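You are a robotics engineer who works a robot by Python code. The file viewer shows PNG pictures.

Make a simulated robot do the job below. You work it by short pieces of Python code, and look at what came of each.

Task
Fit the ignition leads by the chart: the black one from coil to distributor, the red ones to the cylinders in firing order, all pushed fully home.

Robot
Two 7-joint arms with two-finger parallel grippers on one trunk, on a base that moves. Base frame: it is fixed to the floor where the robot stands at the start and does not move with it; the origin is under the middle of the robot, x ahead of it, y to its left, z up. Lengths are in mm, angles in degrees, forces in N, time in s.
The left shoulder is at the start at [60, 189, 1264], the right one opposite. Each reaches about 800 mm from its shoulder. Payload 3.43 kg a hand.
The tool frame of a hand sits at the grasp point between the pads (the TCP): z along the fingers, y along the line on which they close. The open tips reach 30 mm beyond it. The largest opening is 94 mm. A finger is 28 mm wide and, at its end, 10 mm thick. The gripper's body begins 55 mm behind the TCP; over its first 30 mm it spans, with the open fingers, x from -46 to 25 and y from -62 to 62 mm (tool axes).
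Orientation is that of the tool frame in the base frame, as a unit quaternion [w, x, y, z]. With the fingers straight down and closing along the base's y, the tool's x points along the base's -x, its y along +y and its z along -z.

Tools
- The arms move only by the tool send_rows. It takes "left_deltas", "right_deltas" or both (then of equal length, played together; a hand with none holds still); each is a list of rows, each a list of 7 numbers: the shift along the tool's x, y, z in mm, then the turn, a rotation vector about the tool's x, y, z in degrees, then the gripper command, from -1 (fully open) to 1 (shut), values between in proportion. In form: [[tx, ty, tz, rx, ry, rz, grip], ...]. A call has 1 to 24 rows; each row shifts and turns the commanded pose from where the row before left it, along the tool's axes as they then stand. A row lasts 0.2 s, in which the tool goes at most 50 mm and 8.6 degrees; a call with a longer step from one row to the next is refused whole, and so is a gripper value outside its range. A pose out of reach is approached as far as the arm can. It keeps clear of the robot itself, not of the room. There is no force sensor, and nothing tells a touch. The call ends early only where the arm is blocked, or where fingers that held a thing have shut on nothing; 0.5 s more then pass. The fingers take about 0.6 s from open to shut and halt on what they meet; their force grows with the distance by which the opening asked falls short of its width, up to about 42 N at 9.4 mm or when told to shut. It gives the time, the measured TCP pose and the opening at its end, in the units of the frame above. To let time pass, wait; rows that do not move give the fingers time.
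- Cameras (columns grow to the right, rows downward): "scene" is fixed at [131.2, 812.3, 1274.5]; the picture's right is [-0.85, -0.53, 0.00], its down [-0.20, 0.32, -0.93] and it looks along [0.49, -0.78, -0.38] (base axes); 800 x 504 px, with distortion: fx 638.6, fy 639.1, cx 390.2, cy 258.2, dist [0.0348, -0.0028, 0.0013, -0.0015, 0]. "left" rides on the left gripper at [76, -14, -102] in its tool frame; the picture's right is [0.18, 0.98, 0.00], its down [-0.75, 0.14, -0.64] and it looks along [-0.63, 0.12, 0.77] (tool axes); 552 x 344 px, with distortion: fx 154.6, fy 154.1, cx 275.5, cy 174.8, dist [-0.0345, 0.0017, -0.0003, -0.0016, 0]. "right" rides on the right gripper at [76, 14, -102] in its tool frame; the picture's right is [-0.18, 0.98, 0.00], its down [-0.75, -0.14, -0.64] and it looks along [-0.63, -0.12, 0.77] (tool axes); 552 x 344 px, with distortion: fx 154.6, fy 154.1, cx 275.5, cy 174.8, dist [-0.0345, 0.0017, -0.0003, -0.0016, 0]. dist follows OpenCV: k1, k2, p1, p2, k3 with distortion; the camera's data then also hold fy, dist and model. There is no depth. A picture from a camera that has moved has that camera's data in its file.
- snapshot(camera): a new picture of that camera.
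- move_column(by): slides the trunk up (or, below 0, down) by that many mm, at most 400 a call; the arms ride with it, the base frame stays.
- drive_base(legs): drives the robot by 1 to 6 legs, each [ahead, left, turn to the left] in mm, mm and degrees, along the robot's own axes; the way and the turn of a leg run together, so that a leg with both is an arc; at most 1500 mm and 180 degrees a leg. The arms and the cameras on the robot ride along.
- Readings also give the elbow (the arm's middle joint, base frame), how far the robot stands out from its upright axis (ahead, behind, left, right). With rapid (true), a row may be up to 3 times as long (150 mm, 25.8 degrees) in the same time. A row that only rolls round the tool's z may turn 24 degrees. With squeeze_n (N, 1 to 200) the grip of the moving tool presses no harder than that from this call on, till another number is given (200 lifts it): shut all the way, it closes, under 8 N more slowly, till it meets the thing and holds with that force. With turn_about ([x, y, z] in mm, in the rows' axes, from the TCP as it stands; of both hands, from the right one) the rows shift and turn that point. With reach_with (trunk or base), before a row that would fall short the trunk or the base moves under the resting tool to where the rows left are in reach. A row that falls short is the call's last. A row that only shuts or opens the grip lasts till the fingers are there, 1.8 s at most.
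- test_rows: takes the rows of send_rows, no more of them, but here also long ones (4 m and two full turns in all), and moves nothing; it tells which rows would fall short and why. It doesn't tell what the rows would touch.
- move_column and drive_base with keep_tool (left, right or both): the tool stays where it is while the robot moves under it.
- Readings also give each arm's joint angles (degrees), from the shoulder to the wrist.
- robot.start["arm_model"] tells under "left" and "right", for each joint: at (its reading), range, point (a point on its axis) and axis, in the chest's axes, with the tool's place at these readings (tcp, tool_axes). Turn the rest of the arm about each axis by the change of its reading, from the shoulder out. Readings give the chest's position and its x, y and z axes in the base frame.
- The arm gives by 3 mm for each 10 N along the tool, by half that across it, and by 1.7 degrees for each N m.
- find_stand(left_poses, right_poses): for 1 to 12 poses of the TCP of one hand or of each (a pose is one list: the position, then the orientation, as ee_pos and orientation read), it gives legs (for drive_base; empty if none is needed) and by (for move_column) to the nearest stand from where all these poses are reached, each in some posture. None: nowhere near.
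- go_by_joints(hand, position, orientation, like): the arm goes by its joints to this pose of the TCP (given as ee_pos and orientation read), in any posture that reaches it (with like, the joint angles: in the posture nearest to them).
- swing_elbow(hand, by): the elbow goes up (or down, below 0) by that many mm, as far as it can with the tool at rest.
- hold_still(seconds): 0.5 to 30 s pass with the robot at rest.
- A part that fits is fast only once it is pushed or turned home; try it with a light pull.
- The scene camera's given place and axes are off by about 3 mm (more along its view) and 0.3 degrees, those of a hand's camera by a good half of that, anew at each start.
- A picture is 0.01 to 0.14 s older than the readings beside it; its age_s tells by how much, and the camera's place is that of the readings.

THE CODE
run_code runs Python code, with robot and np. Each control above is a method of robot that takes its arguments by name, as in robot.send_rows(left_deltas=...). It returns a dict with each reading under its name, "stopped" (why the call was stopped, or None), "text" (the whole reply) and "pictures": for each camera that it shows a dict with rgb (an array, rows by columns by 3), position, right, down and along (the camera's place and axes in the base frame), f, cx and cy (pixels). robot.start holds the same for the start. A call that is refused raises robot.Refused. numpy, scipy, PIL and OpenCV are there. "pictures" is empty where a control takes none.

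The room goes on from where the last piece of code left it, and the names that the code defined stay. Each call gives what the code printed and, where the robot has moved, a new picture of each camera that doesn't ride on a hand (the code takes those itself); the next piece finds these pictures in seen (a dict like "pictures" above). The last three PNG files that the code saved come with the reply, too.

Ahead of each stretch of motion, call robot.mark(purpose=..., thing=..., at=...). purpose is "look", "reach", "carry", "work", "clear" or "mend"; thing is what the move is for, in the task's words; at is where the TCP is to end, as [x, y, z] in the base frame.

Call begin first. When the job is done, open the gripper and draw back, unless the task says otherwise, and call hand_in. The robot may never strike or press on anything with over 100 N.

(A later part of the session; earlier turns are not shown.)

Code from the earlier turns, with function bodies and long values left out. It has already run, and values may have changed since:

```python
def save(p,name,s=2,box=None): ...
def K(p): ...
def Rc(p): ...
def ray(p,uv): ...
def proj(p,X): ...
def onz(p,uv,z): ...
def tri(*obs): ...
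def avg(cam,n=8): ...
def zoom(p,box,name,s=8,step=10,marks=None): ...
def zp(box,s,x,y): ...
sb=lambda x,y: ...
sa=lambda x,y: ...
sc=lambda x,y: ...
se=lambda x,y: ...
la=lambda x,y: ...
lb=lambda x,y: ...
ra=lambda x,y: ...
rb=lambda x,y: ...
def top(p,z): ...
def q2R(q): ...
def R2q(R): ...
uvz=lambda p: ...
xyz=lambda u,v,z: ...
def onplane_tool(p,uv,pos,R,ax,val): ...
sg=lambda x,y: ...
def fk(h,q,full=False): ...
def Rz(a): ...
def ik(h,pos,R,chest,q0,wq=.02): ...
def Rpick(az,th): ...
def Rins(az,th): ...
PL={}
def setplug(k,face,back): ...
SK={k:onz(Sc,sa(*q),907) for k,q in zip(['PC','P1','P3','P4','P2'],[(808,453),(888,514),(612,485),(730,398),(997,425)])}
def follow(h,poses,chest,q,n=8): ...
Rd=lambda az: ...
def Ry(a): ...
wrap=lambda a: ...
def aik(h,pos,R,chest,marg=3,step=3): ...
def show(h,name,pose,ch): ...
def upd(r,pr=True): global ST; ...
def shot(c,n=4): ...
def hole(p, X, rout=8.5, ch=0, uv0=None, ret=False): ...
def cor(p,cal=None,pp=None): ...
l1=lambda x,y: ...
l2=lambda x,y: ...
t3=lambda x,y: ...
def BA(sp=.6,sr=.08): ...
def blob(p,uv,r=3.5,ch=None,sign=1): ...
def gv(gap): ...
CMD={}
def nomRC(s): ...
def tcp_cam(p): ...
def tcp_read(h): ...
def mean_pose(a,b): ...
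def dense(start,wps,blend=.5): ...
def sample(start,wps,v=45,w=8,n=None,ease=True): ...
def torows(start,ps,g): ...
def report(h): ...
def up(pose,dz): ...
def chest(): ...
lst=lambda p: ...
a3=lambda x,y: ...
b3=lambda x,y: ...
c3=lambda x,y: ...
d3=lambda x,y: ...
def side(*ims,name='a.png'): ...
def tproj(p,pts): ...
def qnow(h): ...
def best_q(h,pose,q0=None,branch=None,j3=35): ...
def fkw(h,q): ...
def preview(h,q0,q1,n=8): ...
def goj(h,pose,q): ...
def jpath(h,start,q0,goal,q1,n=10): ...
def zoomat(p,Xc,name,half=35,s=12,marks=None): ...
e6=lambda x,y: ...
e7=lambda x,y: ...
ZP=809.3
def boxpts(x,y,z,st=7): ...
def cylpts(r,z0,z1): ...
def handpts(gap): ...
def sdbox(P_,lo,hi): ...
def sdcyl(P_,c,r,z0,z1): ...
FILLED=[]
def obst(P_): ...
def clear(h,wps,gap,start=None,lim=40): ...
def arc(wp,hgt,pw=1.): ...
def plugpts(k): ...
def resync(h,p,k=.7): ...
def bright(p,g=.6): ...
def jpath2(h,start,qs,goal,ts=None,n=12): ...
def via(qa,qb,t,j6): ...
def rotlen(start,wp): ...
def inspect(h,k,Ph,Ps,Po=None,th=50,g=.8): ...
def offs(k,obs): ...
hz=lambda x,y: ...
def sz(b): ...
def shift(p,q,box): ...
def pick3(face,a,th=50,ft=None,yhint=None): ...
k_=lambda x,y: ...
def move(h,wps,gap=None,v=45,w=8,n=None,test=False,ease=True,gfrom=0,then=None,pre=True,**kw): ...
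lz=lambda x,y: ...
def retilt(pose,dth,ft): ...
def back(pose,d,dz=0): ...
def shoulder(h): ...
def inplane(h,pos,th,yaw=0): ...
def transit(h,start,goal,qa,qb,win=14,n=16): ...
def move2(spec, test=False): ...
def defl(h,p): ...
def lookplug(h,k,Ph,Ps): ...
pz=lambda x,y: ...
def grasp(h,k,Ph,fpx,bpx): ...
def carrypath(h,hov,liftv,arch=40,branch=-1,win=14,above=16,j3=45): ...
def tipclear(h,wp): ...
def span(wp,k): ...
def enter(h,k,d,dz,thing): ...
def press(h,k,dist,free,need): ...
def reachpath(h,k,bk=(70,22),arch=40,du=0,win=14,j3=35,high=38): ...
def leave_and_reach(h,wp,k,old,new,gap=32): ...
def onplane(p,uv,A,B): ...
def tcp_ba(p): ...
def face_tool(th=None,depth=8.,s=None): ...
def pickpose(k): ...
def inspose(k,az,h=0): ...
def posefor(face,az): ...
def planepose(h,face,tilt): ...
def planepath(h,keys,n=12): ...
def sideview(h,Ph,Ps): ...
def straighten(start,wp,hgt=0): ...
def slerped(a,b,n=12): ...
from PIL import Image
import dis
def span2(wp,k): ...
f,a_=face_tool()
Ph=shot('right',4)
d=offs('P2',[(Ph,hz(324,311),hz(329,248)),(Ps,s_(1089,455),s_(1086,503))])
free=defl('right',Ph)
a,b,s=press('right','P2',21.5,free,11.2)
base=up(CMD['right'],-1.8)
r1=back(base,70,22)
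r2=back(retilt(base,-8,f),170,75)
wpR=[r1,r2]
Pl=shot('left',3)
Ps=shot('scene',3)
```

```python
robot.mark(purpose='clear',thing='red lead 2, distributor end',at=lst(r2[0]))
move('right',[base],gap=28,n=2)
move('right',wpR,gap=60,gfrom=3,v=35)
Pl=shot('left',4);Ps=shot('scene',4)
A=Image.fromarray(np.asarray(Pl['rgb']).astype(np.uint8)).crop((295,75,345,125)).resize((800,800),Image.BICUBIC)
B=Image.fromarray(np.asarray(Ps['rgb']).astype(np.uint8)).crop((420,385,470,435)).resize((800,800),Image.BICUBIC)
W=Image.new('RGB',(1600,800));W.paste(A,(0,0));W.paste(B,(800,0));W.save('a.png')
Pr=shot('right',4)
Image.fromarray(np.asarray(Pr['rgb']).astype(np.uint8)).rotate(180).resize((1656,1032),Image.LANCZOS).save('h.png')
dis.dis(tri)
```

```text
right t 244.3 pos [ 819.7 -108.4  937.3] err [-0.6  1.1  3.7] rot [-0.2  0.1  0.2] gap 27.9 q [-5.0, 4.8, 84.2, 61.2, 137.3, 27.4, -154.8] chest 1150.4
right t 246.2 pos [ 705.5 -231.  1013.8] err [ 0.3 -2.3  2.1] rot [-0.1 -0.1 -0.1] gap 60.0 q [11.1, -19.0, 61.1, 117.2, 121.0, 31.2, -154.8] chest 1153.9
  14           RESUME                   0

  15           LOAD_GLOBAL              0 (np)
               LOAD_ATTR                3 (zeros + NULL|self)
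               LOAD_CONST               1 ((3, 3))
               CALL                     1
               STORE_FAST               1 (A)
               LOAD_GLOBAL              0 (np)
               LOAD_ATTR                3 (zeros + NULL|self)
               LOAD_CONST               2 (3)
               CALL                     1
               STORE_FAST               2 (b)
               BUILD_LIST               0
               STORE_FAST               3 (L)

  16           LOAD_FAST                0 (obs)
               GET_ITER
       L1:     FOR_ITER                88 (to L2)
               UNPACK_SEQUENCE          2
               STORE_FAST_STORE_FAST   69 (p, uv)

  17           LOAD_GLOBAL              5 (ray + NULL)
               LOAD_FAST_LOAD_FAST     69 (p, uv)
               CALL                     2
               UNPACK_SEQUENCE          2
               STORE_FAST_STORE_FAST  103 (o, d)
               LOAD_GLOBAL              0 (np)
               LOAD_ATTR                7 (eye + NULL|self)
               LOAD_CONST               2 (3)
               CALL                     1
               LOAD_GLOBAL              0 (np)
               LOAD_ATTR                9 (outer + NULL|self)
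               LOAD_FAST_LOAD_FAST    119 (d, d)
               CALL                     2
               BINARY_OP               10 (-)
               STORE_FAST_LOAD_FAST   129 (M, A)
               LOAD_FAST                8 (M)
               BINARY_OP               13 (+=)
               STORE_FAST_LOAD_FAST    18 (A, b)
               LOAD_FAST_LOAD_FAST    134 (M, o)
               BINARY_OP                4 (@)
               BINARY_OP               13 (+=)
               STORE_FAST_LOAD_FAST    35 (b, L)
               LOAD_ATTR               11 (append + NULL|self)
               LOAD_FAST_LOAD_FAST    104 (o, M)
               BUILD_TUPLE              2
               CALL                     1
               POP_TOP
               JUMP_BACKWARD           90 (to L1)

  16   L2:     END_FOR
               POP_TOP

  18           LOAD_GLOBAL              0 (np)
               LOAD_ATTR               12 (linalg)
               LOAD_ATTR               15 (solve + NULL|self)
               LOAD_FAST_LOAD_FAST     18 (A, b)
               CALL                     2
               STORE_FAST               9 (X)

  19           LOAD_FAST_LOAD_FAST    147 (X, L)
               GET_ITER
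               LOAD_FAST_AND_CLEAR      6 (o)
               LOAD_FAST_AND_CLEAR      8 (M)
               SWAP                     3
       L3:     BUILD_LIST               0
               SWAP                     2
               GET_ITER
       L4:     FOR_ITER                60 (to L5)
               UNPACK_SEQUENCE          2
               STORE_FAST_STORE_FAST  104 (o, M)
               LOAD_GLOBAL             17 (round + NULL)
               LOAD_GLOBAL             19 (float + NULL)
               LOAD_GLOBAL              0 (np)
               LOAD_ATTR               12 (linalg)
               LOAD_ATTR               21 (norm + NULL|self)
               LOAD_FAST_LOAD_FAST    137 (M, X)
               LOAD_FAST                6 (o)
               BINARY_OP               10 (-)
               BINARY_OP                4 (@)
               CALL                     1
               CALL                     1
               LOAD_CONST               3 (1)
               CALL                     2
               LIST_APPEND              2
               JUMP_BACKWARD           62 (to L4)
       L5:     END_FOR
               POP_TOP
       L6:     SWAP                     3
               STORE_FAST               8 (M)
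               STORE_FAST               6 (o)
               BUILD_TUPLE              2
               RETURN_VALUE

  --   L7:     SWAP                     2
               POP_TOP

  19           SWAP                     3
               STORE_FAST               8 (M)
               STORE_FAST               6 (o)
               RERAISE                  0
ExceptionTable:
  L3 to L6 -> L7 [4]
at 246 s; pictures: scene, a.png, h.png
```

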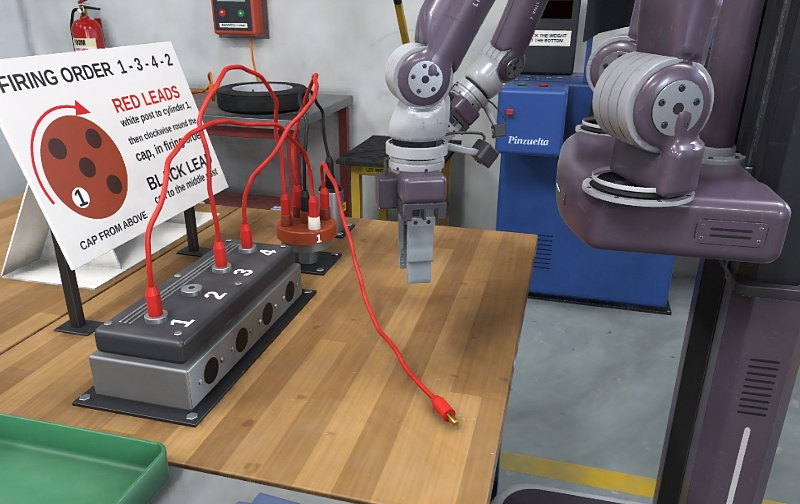

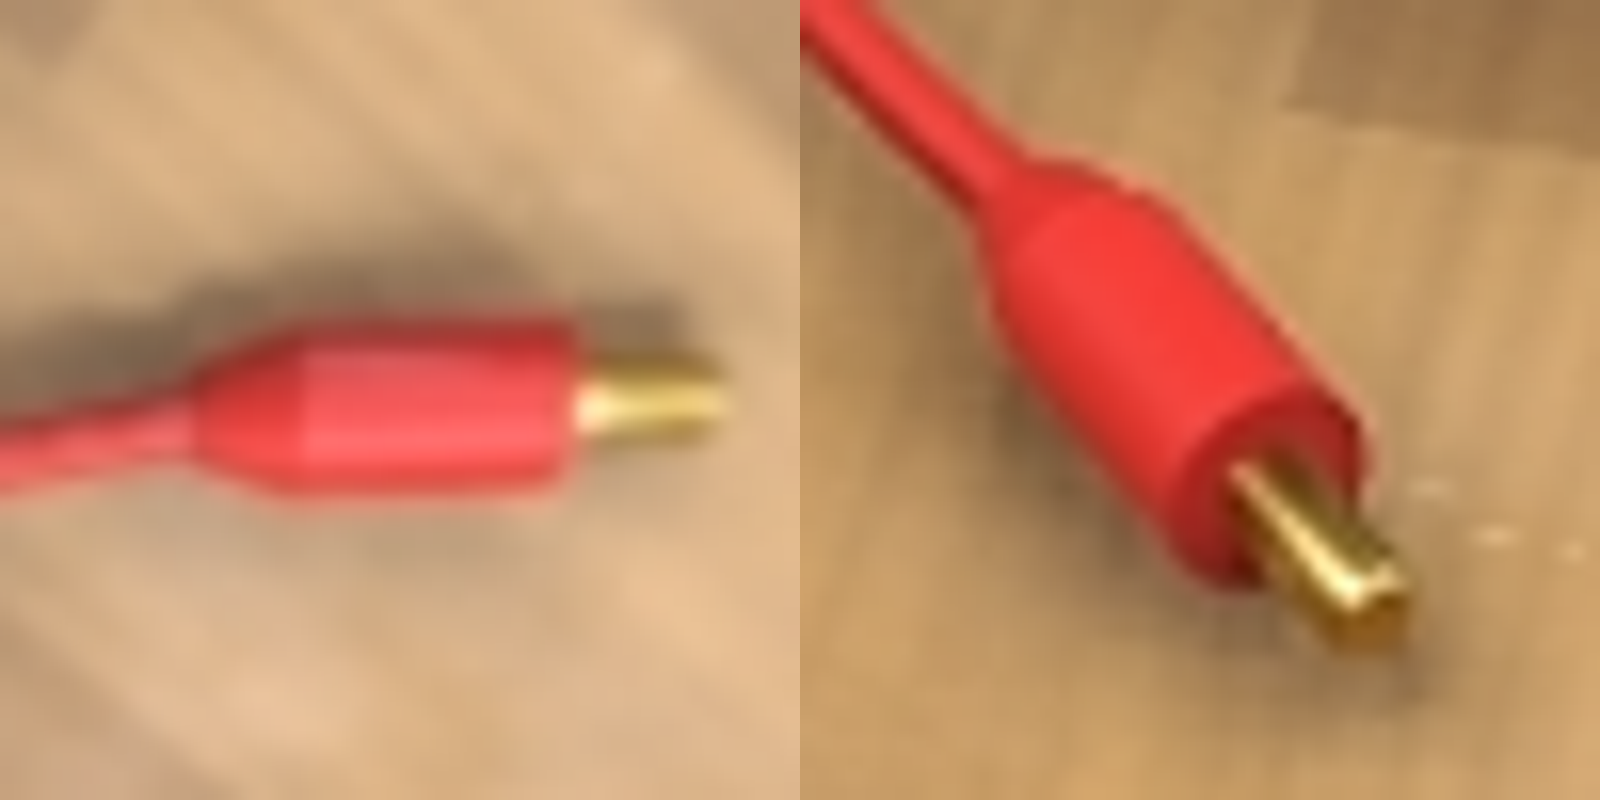

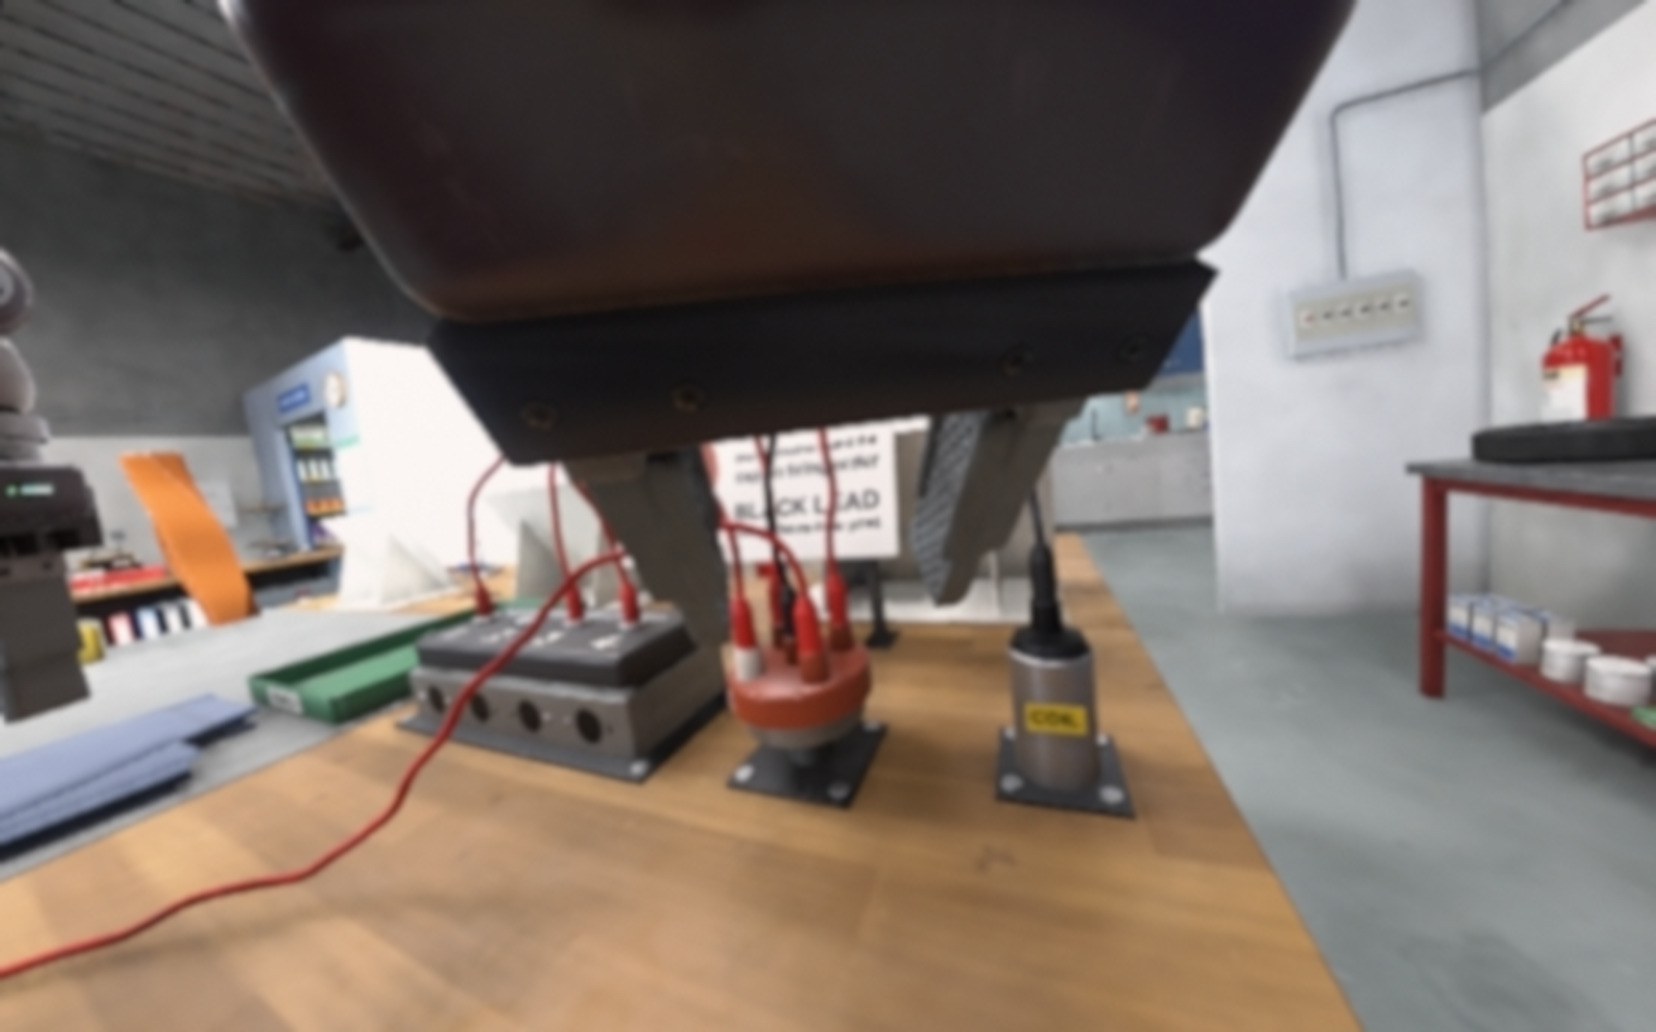

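```python
L_=lambda x,y:(295+x/16-0.5,75+y/16-0.5)
S_=lambda x,y:(420+(x-800)/16-0.5,385+y/16-0.5)
def C(p):
    try: return cor(p)
    except Exception as e: print(e); return p
for nm,l,s2 in [('tip',(728,397),(1370,618)),('face',(560,404),(1268,490)),('back',(185,420),(1015,200))]:
    print(nm,tri((Pl,L_(*l)),(Ps,S_(*s2))),tri((C(Pl),L_(*l)),(C(Ps),S_(*s2))),onz(C(Pl),L_(*l),ZP),onz(C(Ps),S_(*s2),ZP))
dis.dis(setplug)
```

```text
tip (array([395.3, 245.6, 811.4]), [1.7, 1.7]) (array([393.1, 248.2, 810.6]), [0.0, 0.0]) [392.9 248.7 809.3] [393.9 246.7 809.3]
face (array([409.3, 235.6, 811. ]), [1.2, 1.2]) (array([407.2, 238.1, 810.1]), [0.6, 0.6]) [407.6 238.7 809.3] [407.1 237.  809.3]
back (array([442.2, 213.5, 811.3]), [1.7, 1.7]) (array([440.1, 215.9, 810.3]), [0.2, 0.2]) [440.3 216.3 809.3] [440.6 214.5 809.3]
  5           RESUME                   0

  6           LOAD_FAST_LOAD_FAST     18 (face, back)
              BINARY_OP               10 (-)
              STORE_FAST               3 (a)
              LOAD_CONST               1 (0)
              LOAD_FAST                3 (a)
              LOAD_CONST               2 (2)
              STORE_SUBSCR
              LOAD_FAST                3 (a)
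              LOAD_GLOBAL              0 (np)
              LOAD_ATTR                2 (linalg)
              LOAD_ATTR                5 (norm + NULL|self)
              LOAD_FAST                3 (a)
              CALL                     1
              BINARY_OP               24 (/=)
              STORE_FAST_LOAD_FAST    49 (a, face)
              LOAD_GLOBAL              0 (np)
              LOAD_ATTR                7 (degrees + NULL|self)
              LOAD_GLOBAL              0 (np)
              LOAD_ATTR                9 (arctan2 + NULL|self)
              LOAD_FAST                3 (a)
              LOAD_CONST               3 (1)
              BINARY_SUBSCR
              LOAD_FAST                3 (a)
              LOAD_CONST               1 (0)
              BINARY_SUBSCR
              CALL                     2
              CALL                     1
              BUILD_TUPLE              2
              LOAD_GLOBAL             10 (PL)
              LOAD_FAST                0 (k)
              STORE_SUBSCR
              RETURN_CONST             0 (None)
at 246 s; pictures: none, as the robot has not moved
```

```python
setplug('D1',np.array([407.4,238.3,ZP]),np.array([440.2,216.0,ZP]))
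print(PL['D1'],uvz(PL['D1'][0]))
qL=np.array([24.0,-6.1,47.2,108.7,-0.1,29.9,-0.1])
print(robot.start['arm_model']['left']['range'])
for TH in (50,53,56,60):
    pp=pickpose('D1')
    try: print(TH,np.round(best_q('left',pp,qL,1,j3=55)[0] if isinstance(best_q('left',pp,qL,1,j3=55),tuple) else best_q('left',pp,qL,1,j3=55)))
    except Exception as e: print(TH,e)
    print(move('left',[up(pp,58),up(pp,38)],gap=36,test=True,then=[pp]))
TH=50
```

```text
(array([407.4, 238.3, 809.3]), np.float64(145.78907609951827)) [457.5 116.  809.3]
[[-129.0, 129.0], [-18.0, 155.0], [-26.0, 95.0], [2.0, 147.0], [-164.0, 164.0], [-115.0, 55.0], [-172.0, 172.0]]
50 [ 11.  33.  55.  86. -58.  42.  -7.]
13 every row is in reach
True
53 [ 12.  31.  56.  88. -59.  39.  -7.]
12 every row is in reach
True
56 [ 14.  29.  56.  89. -60.  36.  -8.]
12 every row is in reach
True
60 [ 16.  27.  57.  91. -61.  32.  -9.]
12 every row is in reach
True
at 246 s; pictures: scene
```

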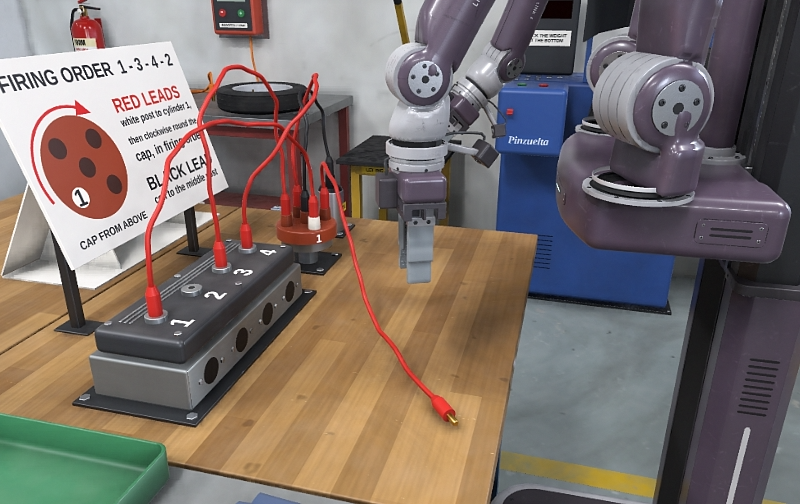

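```python
TH=50
pp=pickpose('D1')
robot.mark(purpose='reach',thing='red lead 2, cylinder end',at=lst(pp[0]))
r=move('left',[up(pp,58),up(pp,38)],gap=36,then=[pp])
Ph=shot('left',3);Ps=shot('scene',3)
lookplug('left','D1',Ph,Ps)
```

```text
left t 249.8 pos [434.7 220.5 865.8] err [ 1.7 -0.4 -4.5] rot [-0.4 -0.1 -0.2] gap 36.7 q [10.9, 26.0, 55.5, 90.9, -56.6, 43.6, -9.0] chest 1155.5
scene box 418 375
at 250 s; pictures: scene, a.png, h.png
```

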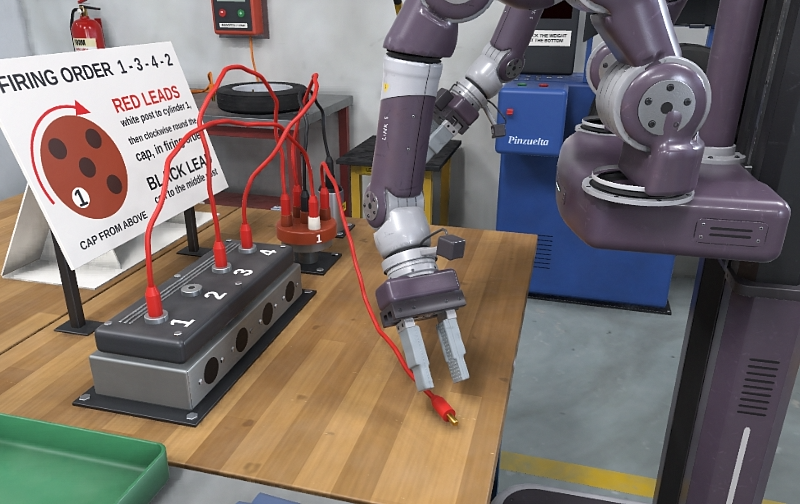

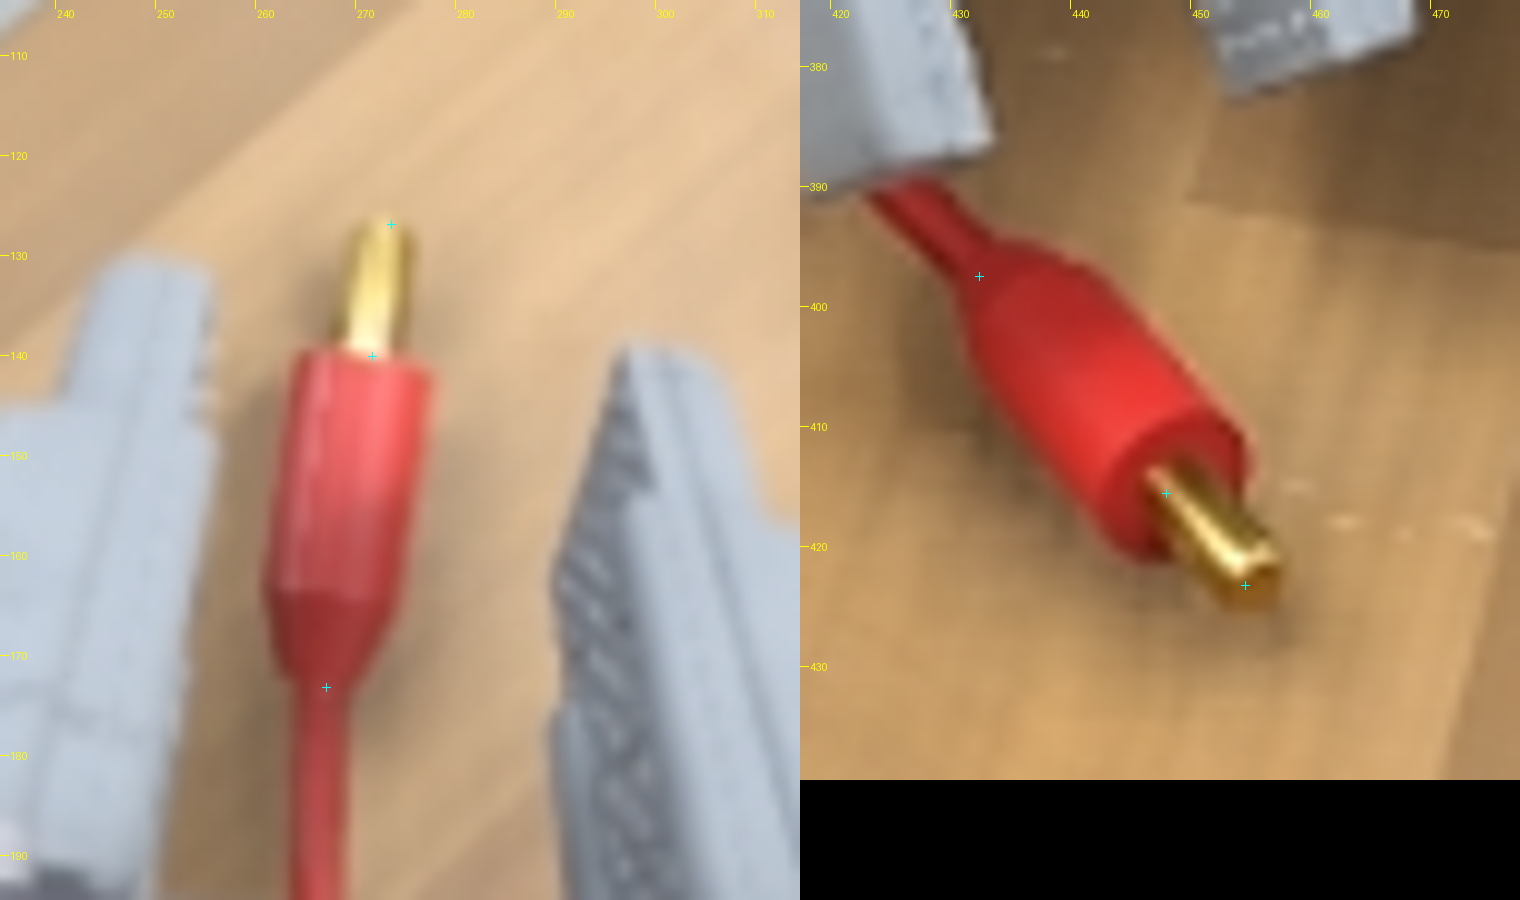

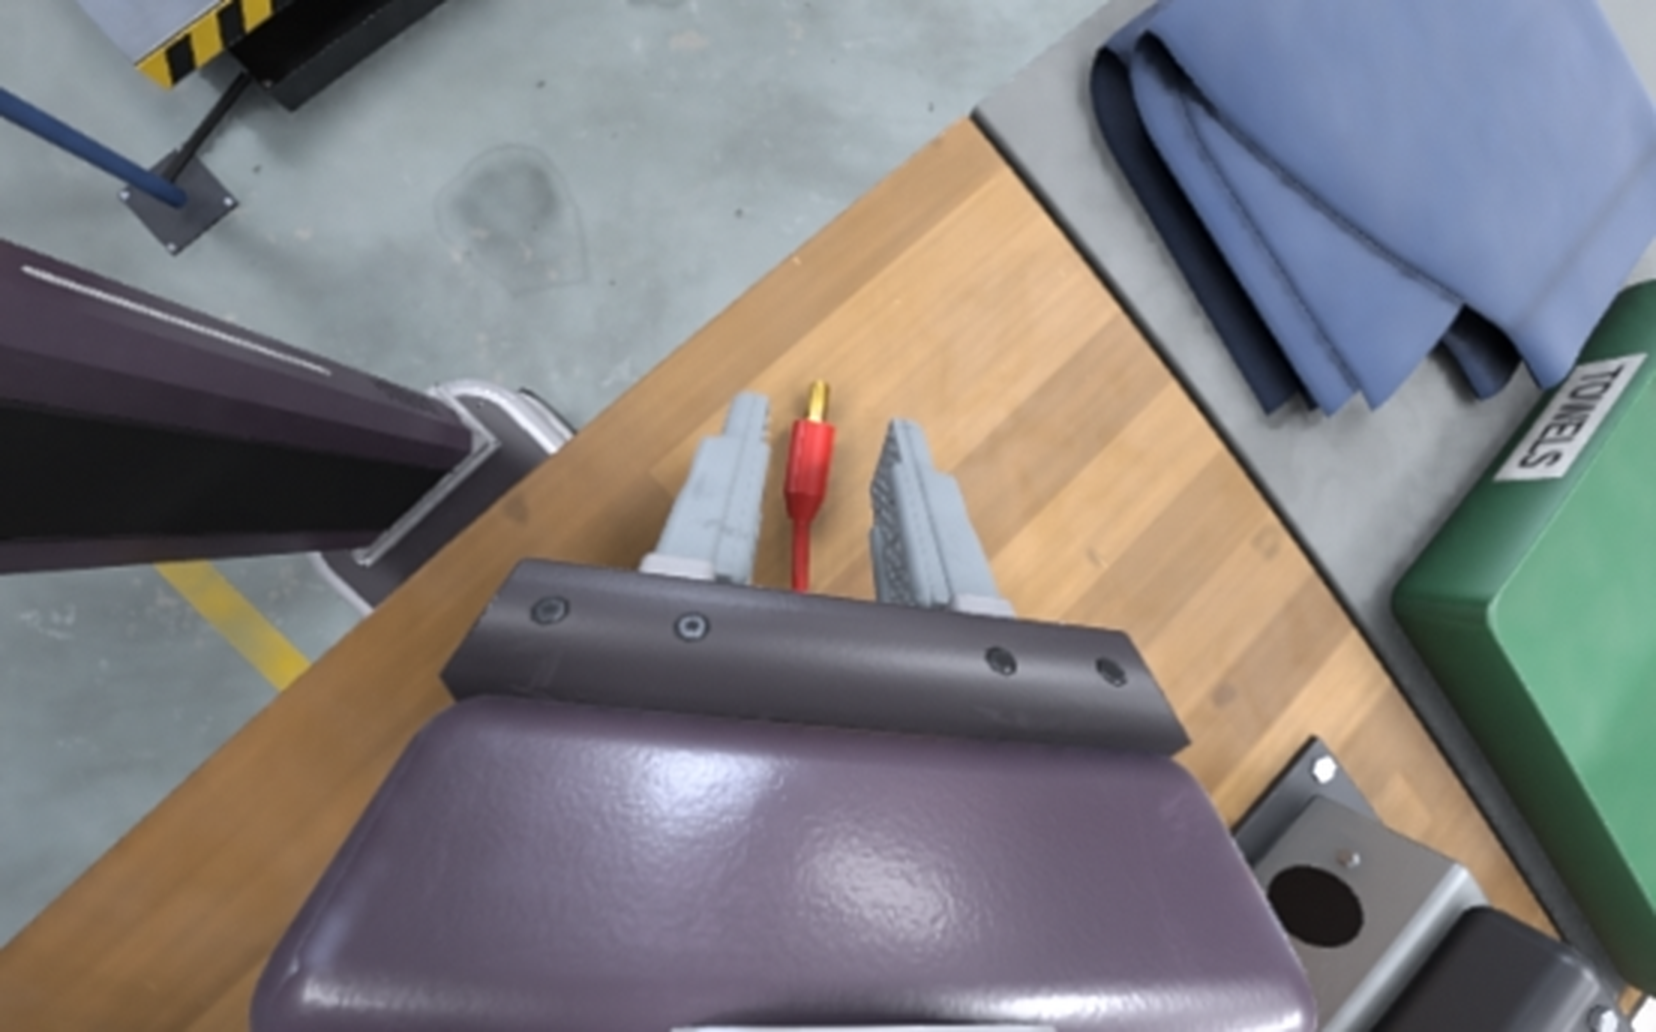

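```python
dis.dis(grasp); dis.dis(resync)
Ph2=shot('left',1); print(tcp_cam(Ph2)[0]-CMD['left'][0], tcp_cam(Ph)[0]-CMD['left'][0])
```

```text
3           RESUME                   0

  4           LOAD_GLOBAL              1 (cor + NULL)
              LOAD_FAST                2 (Ph)
              CALL                     1
              STORE_FAST               5 (pc)
              LOAD_GLOBAL              3 (setplug + NULL)
              LOAD_FAST                1 (k)
              LOAD_GLOBAL              5 (onz + NULL)
              LOAD_FAST                5 (pc)
              LOAD_GLOBAL              7 (pz + NULL)
              LOAD_FAST                3 (fpx)
              CALL_FUNCTION_EX         0
              LOAD_GLOBAL              8 (ZP)
              CALL                     3
              LOAD_GLOBAL              5 (onz + NULL)
              LOAD_FAST                5 (pc)
              LOAD_GLOBAL              7 (pz + NULL)
              LOAD_FAST                4 (bpx)
              CALL_FUNCTION_EX         0
              LOAD_GLOBAL              8 (ZP)
              CALL                     3
              CALL                     3
              POP_TOP
              LOAD_GLOBAL             11 (print + NULL)
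              LOAD_GLOBAL             12 (PL)
              LOAD_FAST                1 (k)
              BINARY_SUBSCR
              CALL                     1
              POP_TOP

  5           LOAD_GLOBAL             15 (mean_pose + NULL)
              LOAD_GLOBAL             17 (tcp_cam + NULL)
              LOAD_FAST                2 (Ph)
              CALL                     1
              LOAD_GLOBAL             19 (tcp_read + NULL)
              LOAD_FAST                0 (h)
              CALL                     1
              CALL                     2
              STORE_FAST               6 (m)
              LOAD_GLOBAL             21 (resync + NULL)
              LOAD_FAST_LOAD_FAST      2 (h, Ph)
              CALL                     2
              POP_TOP

  6           LOAD_GLOBAL             23 (pickpose + NULL)
              LOAD_FAST                1 (k)
              CALL                     1
              STORE_FAST               7 (g)
              LOAD_GLOBAL             24 (CMD)
              LOAD_FAST                0 (h)
              BINARY_SUBSCR
              LOAD_CONST               1 (0)
              BINARY_SUBSCR
              LOAD_GLOBAL             17 (tcp_cam + NULL)
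              LOAD_FAST                2 (Ph)
              CALL                     1
              LOAD_CONST               1 (0)
              BINARY_SUBSCR
              BINARY_OP               10 (-)
              BUILD_LIST               0
              LOAD_CONST               2 ((1, 1, 0))
              LIST_EXTEND              1
              BINARY_OP                5 (*)
              STORE_FAST_LOAD_FAST   135 (dxy, g)
              LOAD_CONST               1 (0)
              BINARY_SUBSCR
              LOAD_FAST                8 (dxy)
              BINARY_OP                0 (+)
              LOAD_FAST                7 (g)
              LOAD_CONST               3 (1)
              BINARY_SUBSCR
              BUILD_TUPLE              2
              STORE_FAST               7 (g)

  7           LOAD_GLOBAL             27 (move + NULL)
              LOAD_FAST_LOAD_FAST      7 (h, g)
              BUILD_LIST               1
              LOAD_CONST               4 (18)
              LOAD_CONST               5 (('v',))
              CALL_KW                  3
              COPY                     1
              TO_BOOL
              POP_JUMP_IF_FALSE       20 (to L1)
              POP_TOP
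              LOAD_GLOBAL             27 (move + NULL)
              LOAD_FAST                0 (h)
              LOAD_GLOBAL             24 (CMD)
              LOAD_FAST                0 (h)
              BINARY_SUBSCR
              BUILD_LIST               1
              LOAD_CONST               1 (0)
              LOAD_CONST               3 (1)
              LOAD_CONST               6 (('gap', 'n'))
              CALL_KW                  4
      L1:     STORE_FAST               9 (ok)

  8           LOAD_FAST                9 (ok)
              COPY                     1
              TO_BOOL
              POP_JUMP_IF_FALSE       31 (to L3)
              POP_TOP
              LOAD_CONST               7 (13.5)
              LOAD_GLOBAL             28 (ST)
              LOAD_FAST                0 (h)
              LOAD_CONST               8 ('_finger_gap')
              BINARY_OP                0 (+)
              BINARY_SUBSCR
              SWAP                     2
              COPY                     2
              COMPARE_OP               2 (<)
              COPY                     1
              TO_BOOL
              POP_JUMP_IF_FALSE        5 (to L2)
              POP_TOP
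              LOAD_CONST               9 (17)
              COMPARE_OP               2 (<)
              RETURN_VALUE
      L2:     SWAP                     2
              POP_TOP
      L3:     RETURN_VALUE
  4           RESUME                   0

  5           LOAD_GLOBAL              1 (mean_pose + NULL)
              LOAD_GLOBAL              3 (tcp_cam + NULL)
              LOAD_FAST                1 (p)
              CALL                     1
              LOAD_GLOBAL              5 (tcp_read + NULL)
              LOAD_FAST                0 (h)
              CALL                     1
              CALL                     2
              STORE_FAST               3 (m)
              LOAD_GLOBAL              6 (CMD)
              LOAD_FAST                0 (h)
              BINARY_SUBSCR
              STORE_FAST               4 (c)

  6           LOAD_FAST                4 (c)
              LOAD_CONST               1 (0)
              BINARY_SUBSCR
              LOAD_FAST_LOAD_FAST     35 (k, m)
              LOAD_CONST               1 (0)
              BINARY_SUBSCR
              LOAD_FAST                4 (c)
              LOAD_CONST               1 (0)
              BINARY_SUBSCR
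              BINARY_OP               10 (-)
              BINARY_OP                5 (*)
              BINARY_OP                0 (+)
              LOAD_GLOBAL              9 (Slerp + NULL)
              LOAD_CONST               1 (0)
              LOAD_CONST               2 (1)
              BUILD_LIST               2
              LOAD_GLOBAL             10 (Rot)
              LOAD_ATTR               13 (from_matrix + NULL|self)
              LOAD_FAST                4 (c)
              LOAD_CONST               2 (1)
              BINARY_SUBSCR
              LOAD_FAST                3 (m)
              LOAD_CONST               2 (1)
              BINARY_SUBSCR
              BUILD_LIST               2
              CALL                     1
              CALL                     2
              PUSH_NULL
              LOAD_FAST                2 (k)
              LOAD_CONST               3 (0.8)
              BINARY_OP                5 (*)
              CALL                     1
              LOAD_ATTR               15 (as_matrix + NULL|self)
              CALL                     0
              BUILD_TUPLE              2
              LOAD_GLOBAL              6 (CMD)
              LOAD_FAST                0 (h)
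              STORE_SUBSCR
              RETURN_CONST             0 (None)
[ 2.2 -1.3 -3.8] [ 2.2 -1.3 -3.8]
at 250 s; pictures: none, as the robot has not moved
```

```python
r=grasp('left','D1',Ph,(368,367),(322,687))
Ph=shot('left',3)
resync('left',Ph)
T,R=CMD['left']
c=uvz(SK['cyl2'])
print(r,uvz(T),c)
wp=[(T+xyz(12,-8,45),R)]+planepath('left',[(585,68,905,-4),(700,55,937,16),(c[0]-25,c[1]-4,c[2]+40,48),(c[0],c[1],c[2]+27,TH)])
hov=wp[-1]
print(move('left',wp,test=True,then=[up(hov,-38)]))
for p in wp[::2]: print(np.round(uvz(p[0])), np.round(p[1][:,2],2), round(np.degrees(np.arctan2(-p[1][0,1],p[1][1,1]))))
clear('left',wp+[up(hov,-27)],15); tipclear('left',wp); span(wp,'P2')
```

```text
(array([408.3, 237.2, 809.3]), np.float64(145.63655890445833))
left t 250.9 pos [434.6 219.8 831.9] err [ 1.6 -0.6 -0.4] rot [ 0.1  0.3 -0. ] gap 36.7 q [11.0, 32.7, 56.8, 85.4, -58.3, 42.6, -6.8] chest 1155.5
left t 251.4 pos [434.6 219.6 832.2] err [ 1.6 -0.8 -0.1] rot [ 0.1  0.3 -0. ] gap 15.6 q [10.9, 32.7, 56.7, 85.4, -58.2, 42.7, -6.9] chest 1155.5
True [478.1  90.9 832.7] [825.7  57.2 904.1]
20 every row is in reach
True
[490.  83. 878.] [-0.5  0.4 -0.8] -34
[619.  68. 951.] [-0. -0. -1.] 38
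[662.  59. 967.] [ 0.1  0.1 -1. ] 35
[701.  54. 976.] [ 0.2  0.2 -1. ] 33
[731.  51. 978.] [ 0.4  0.3 -0.9] 32
[762.  48. 977.] [ 0.6  0.3 -0.7] 30
[803.  52. 962.] [ 0.7  0.4 -0.6] 30
{'table': (7.8, 'fing', '1/45'), 'engine': (7.2, 'fing', '45/45')}
tip {'table': 13.5, 'engine': 16.1}
span [495, 434, 420, 408, 398, 391, 385, 382, 379, 377, 375, 375, 380]
at 251 s; pictures: scene
```

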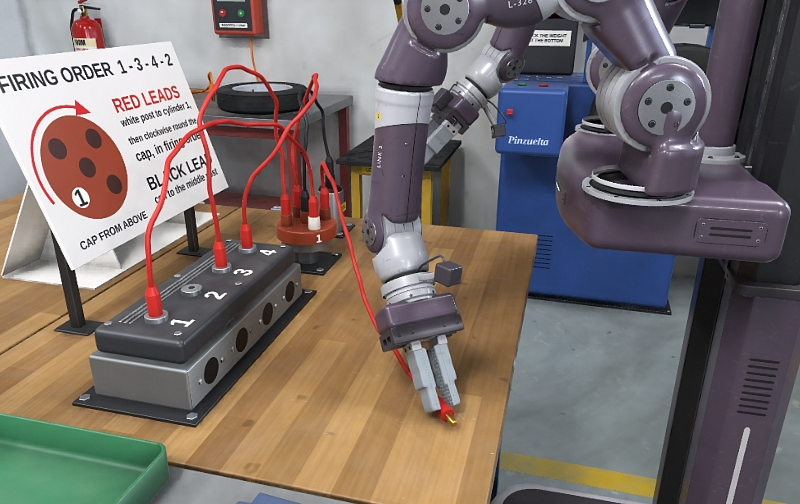

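```python
robot.mark(purpose='carry',thing='red lead 2, cylinder end',at=lst(up(hov,-27)[0]))
r=move('left',wp,then=[up(hov,-38)])
Ps=shot('scene',3);Ph=shot('left',4);Ps=shot('scene',4)
inspect('left','cyl2',Ph,Ps)
sideview('left',Ph,Ps)
print(tcp_cam(Ph)[0]-CMD['left'][0], defl('left',Ph))
```

```text
left t 256.2 pos [755.9 272.3 960.4] err [-1.6 -0.2 -1.7] rot [ 0.  -0.1 -0.1] gap 15.6 q [11.7, 20.4, 58.1, 68.8, -0.3, -17.6, 0.2] chest 1155.5
scene box 169 257
[-2.  -1.3  0.6] -0.5653396256183214
at 257 s; pictures: scene, a.png, c.png
```

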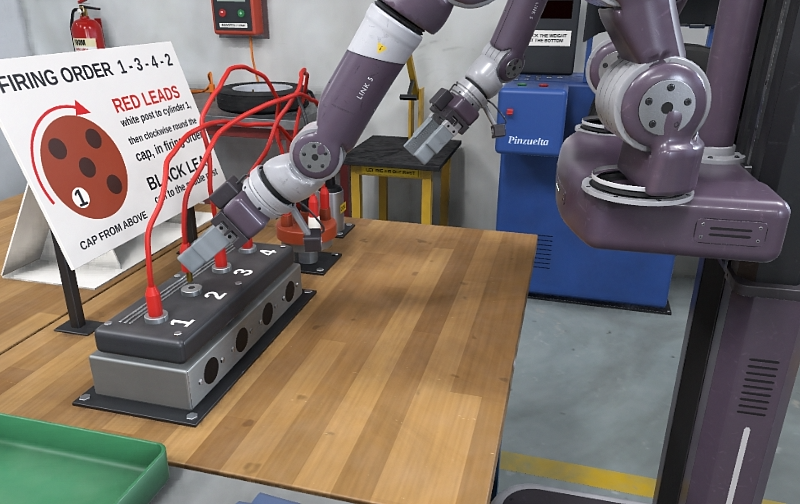

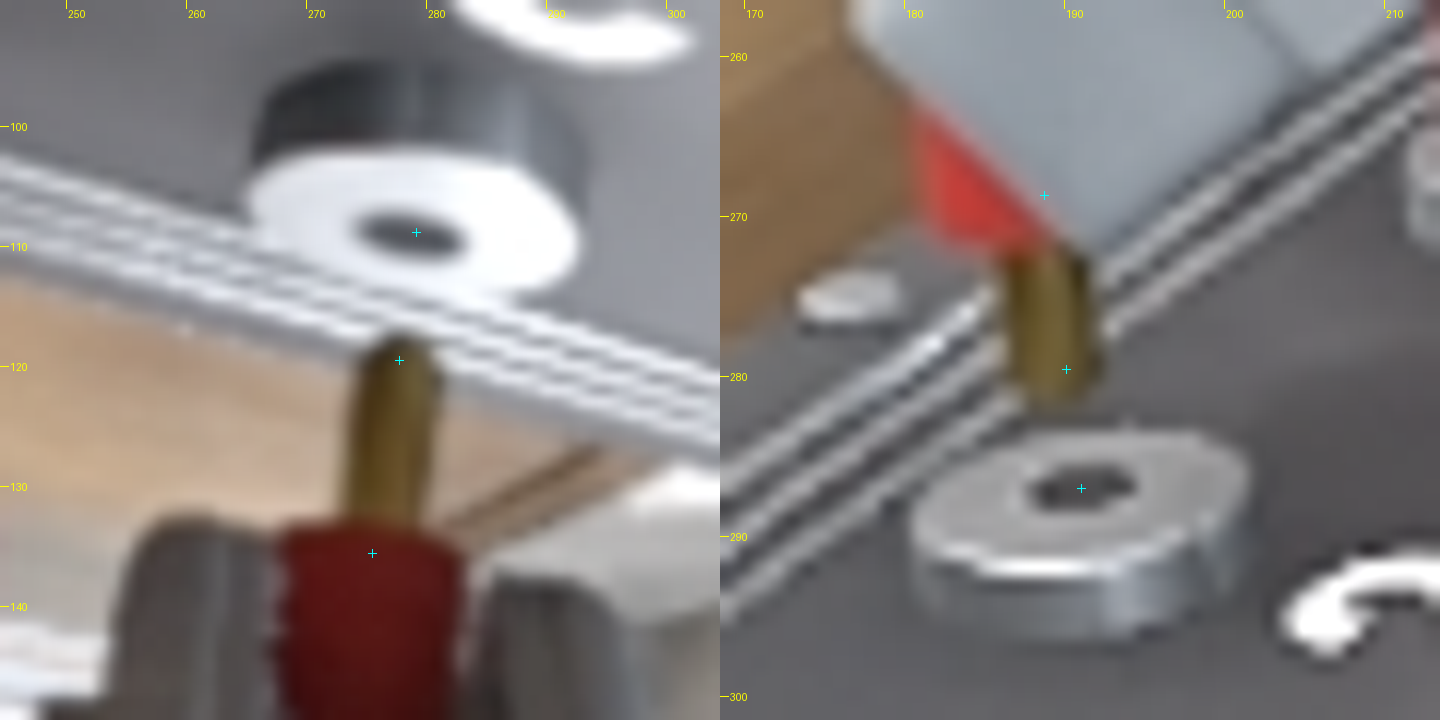

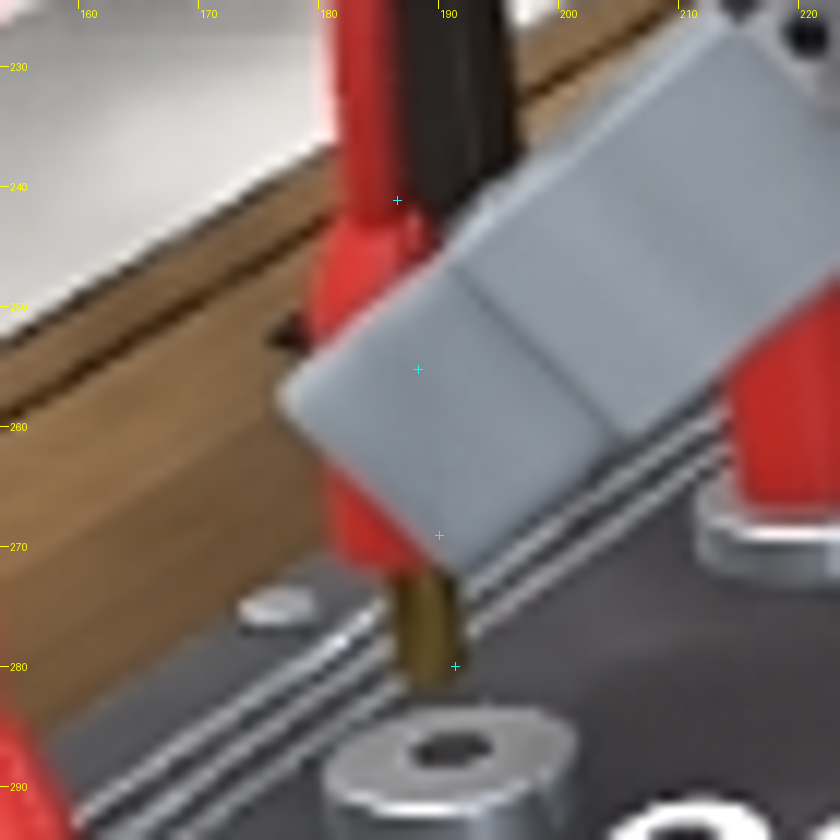

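```python
s_=sz((169,257))
d=offs('cyl2',[(Ph,hz(402,335),hz(412,237)),(Ps,s_(1055,392),s_(1082,488))])
free=defl('left',Ph)
a,s=enter('left','cyl2',d,15,'red lead 2, cylinder end')
print(defl('left',a)-free)
inspect('left','cyl2',a,s)
```

```text
lateral [-0.33, -1.15] shift [-0.72, -0.9]
left t 259.1 pos [755.9 272.  947.8] err [-0.9  0.4  0.7] rot [-0.2 -0.4 -0.1] gap 15.6 q [11.6, 22.2, 58.8, 68.0, -0.2, -19.4, 0.1] chest 1155.4
[-0.1 -1.1  0.9]
1.3429398841385591
scene box 169 257
at 259 s; pictures: scene, a.png
```

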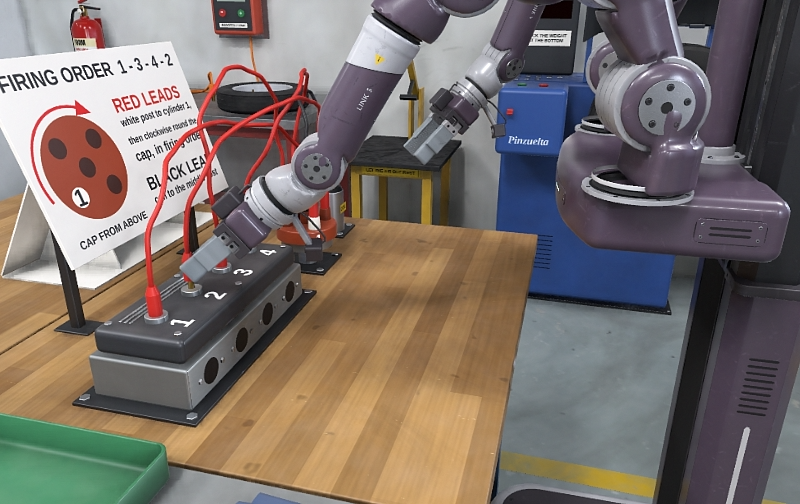

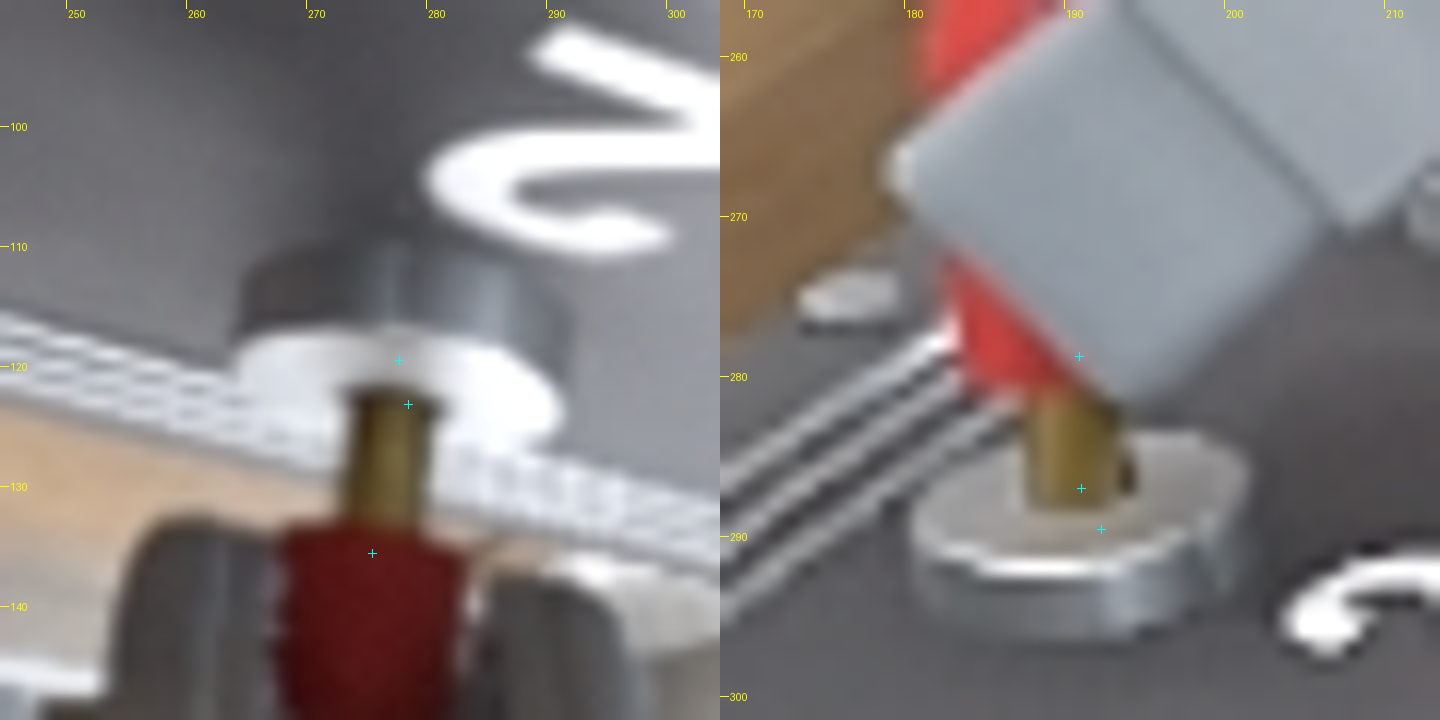

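```python
a,b,s=press('left','cyl2',21,free,10.7)
```

```text
left t 260.6 pos [754.9 271.1 933.9] err [-2.5 -0.9  7.8] rot [-0.1 -1.4 -0.2] gap 15.6 q [11.7, 24.9, 59.3, 66.4, -0.5, -21.9, 0.5] chest 1155.3
give 9.4 travel 12.9
left t 261.3 pos [755.4 271.6 935.4] err [-1.4 -0.  -2.1] rot [-0.1 -0.1 -0.3] gap 15.6 q [11.7, 24.0, 59.0, 67.1, -0.6, -20.4, 0.6] chest 1153.2
pull -1.4 (-0.125, -0.5, 0.985)
scene box 169 257
at 261 s; pictures: scene, b.png, a.png
```

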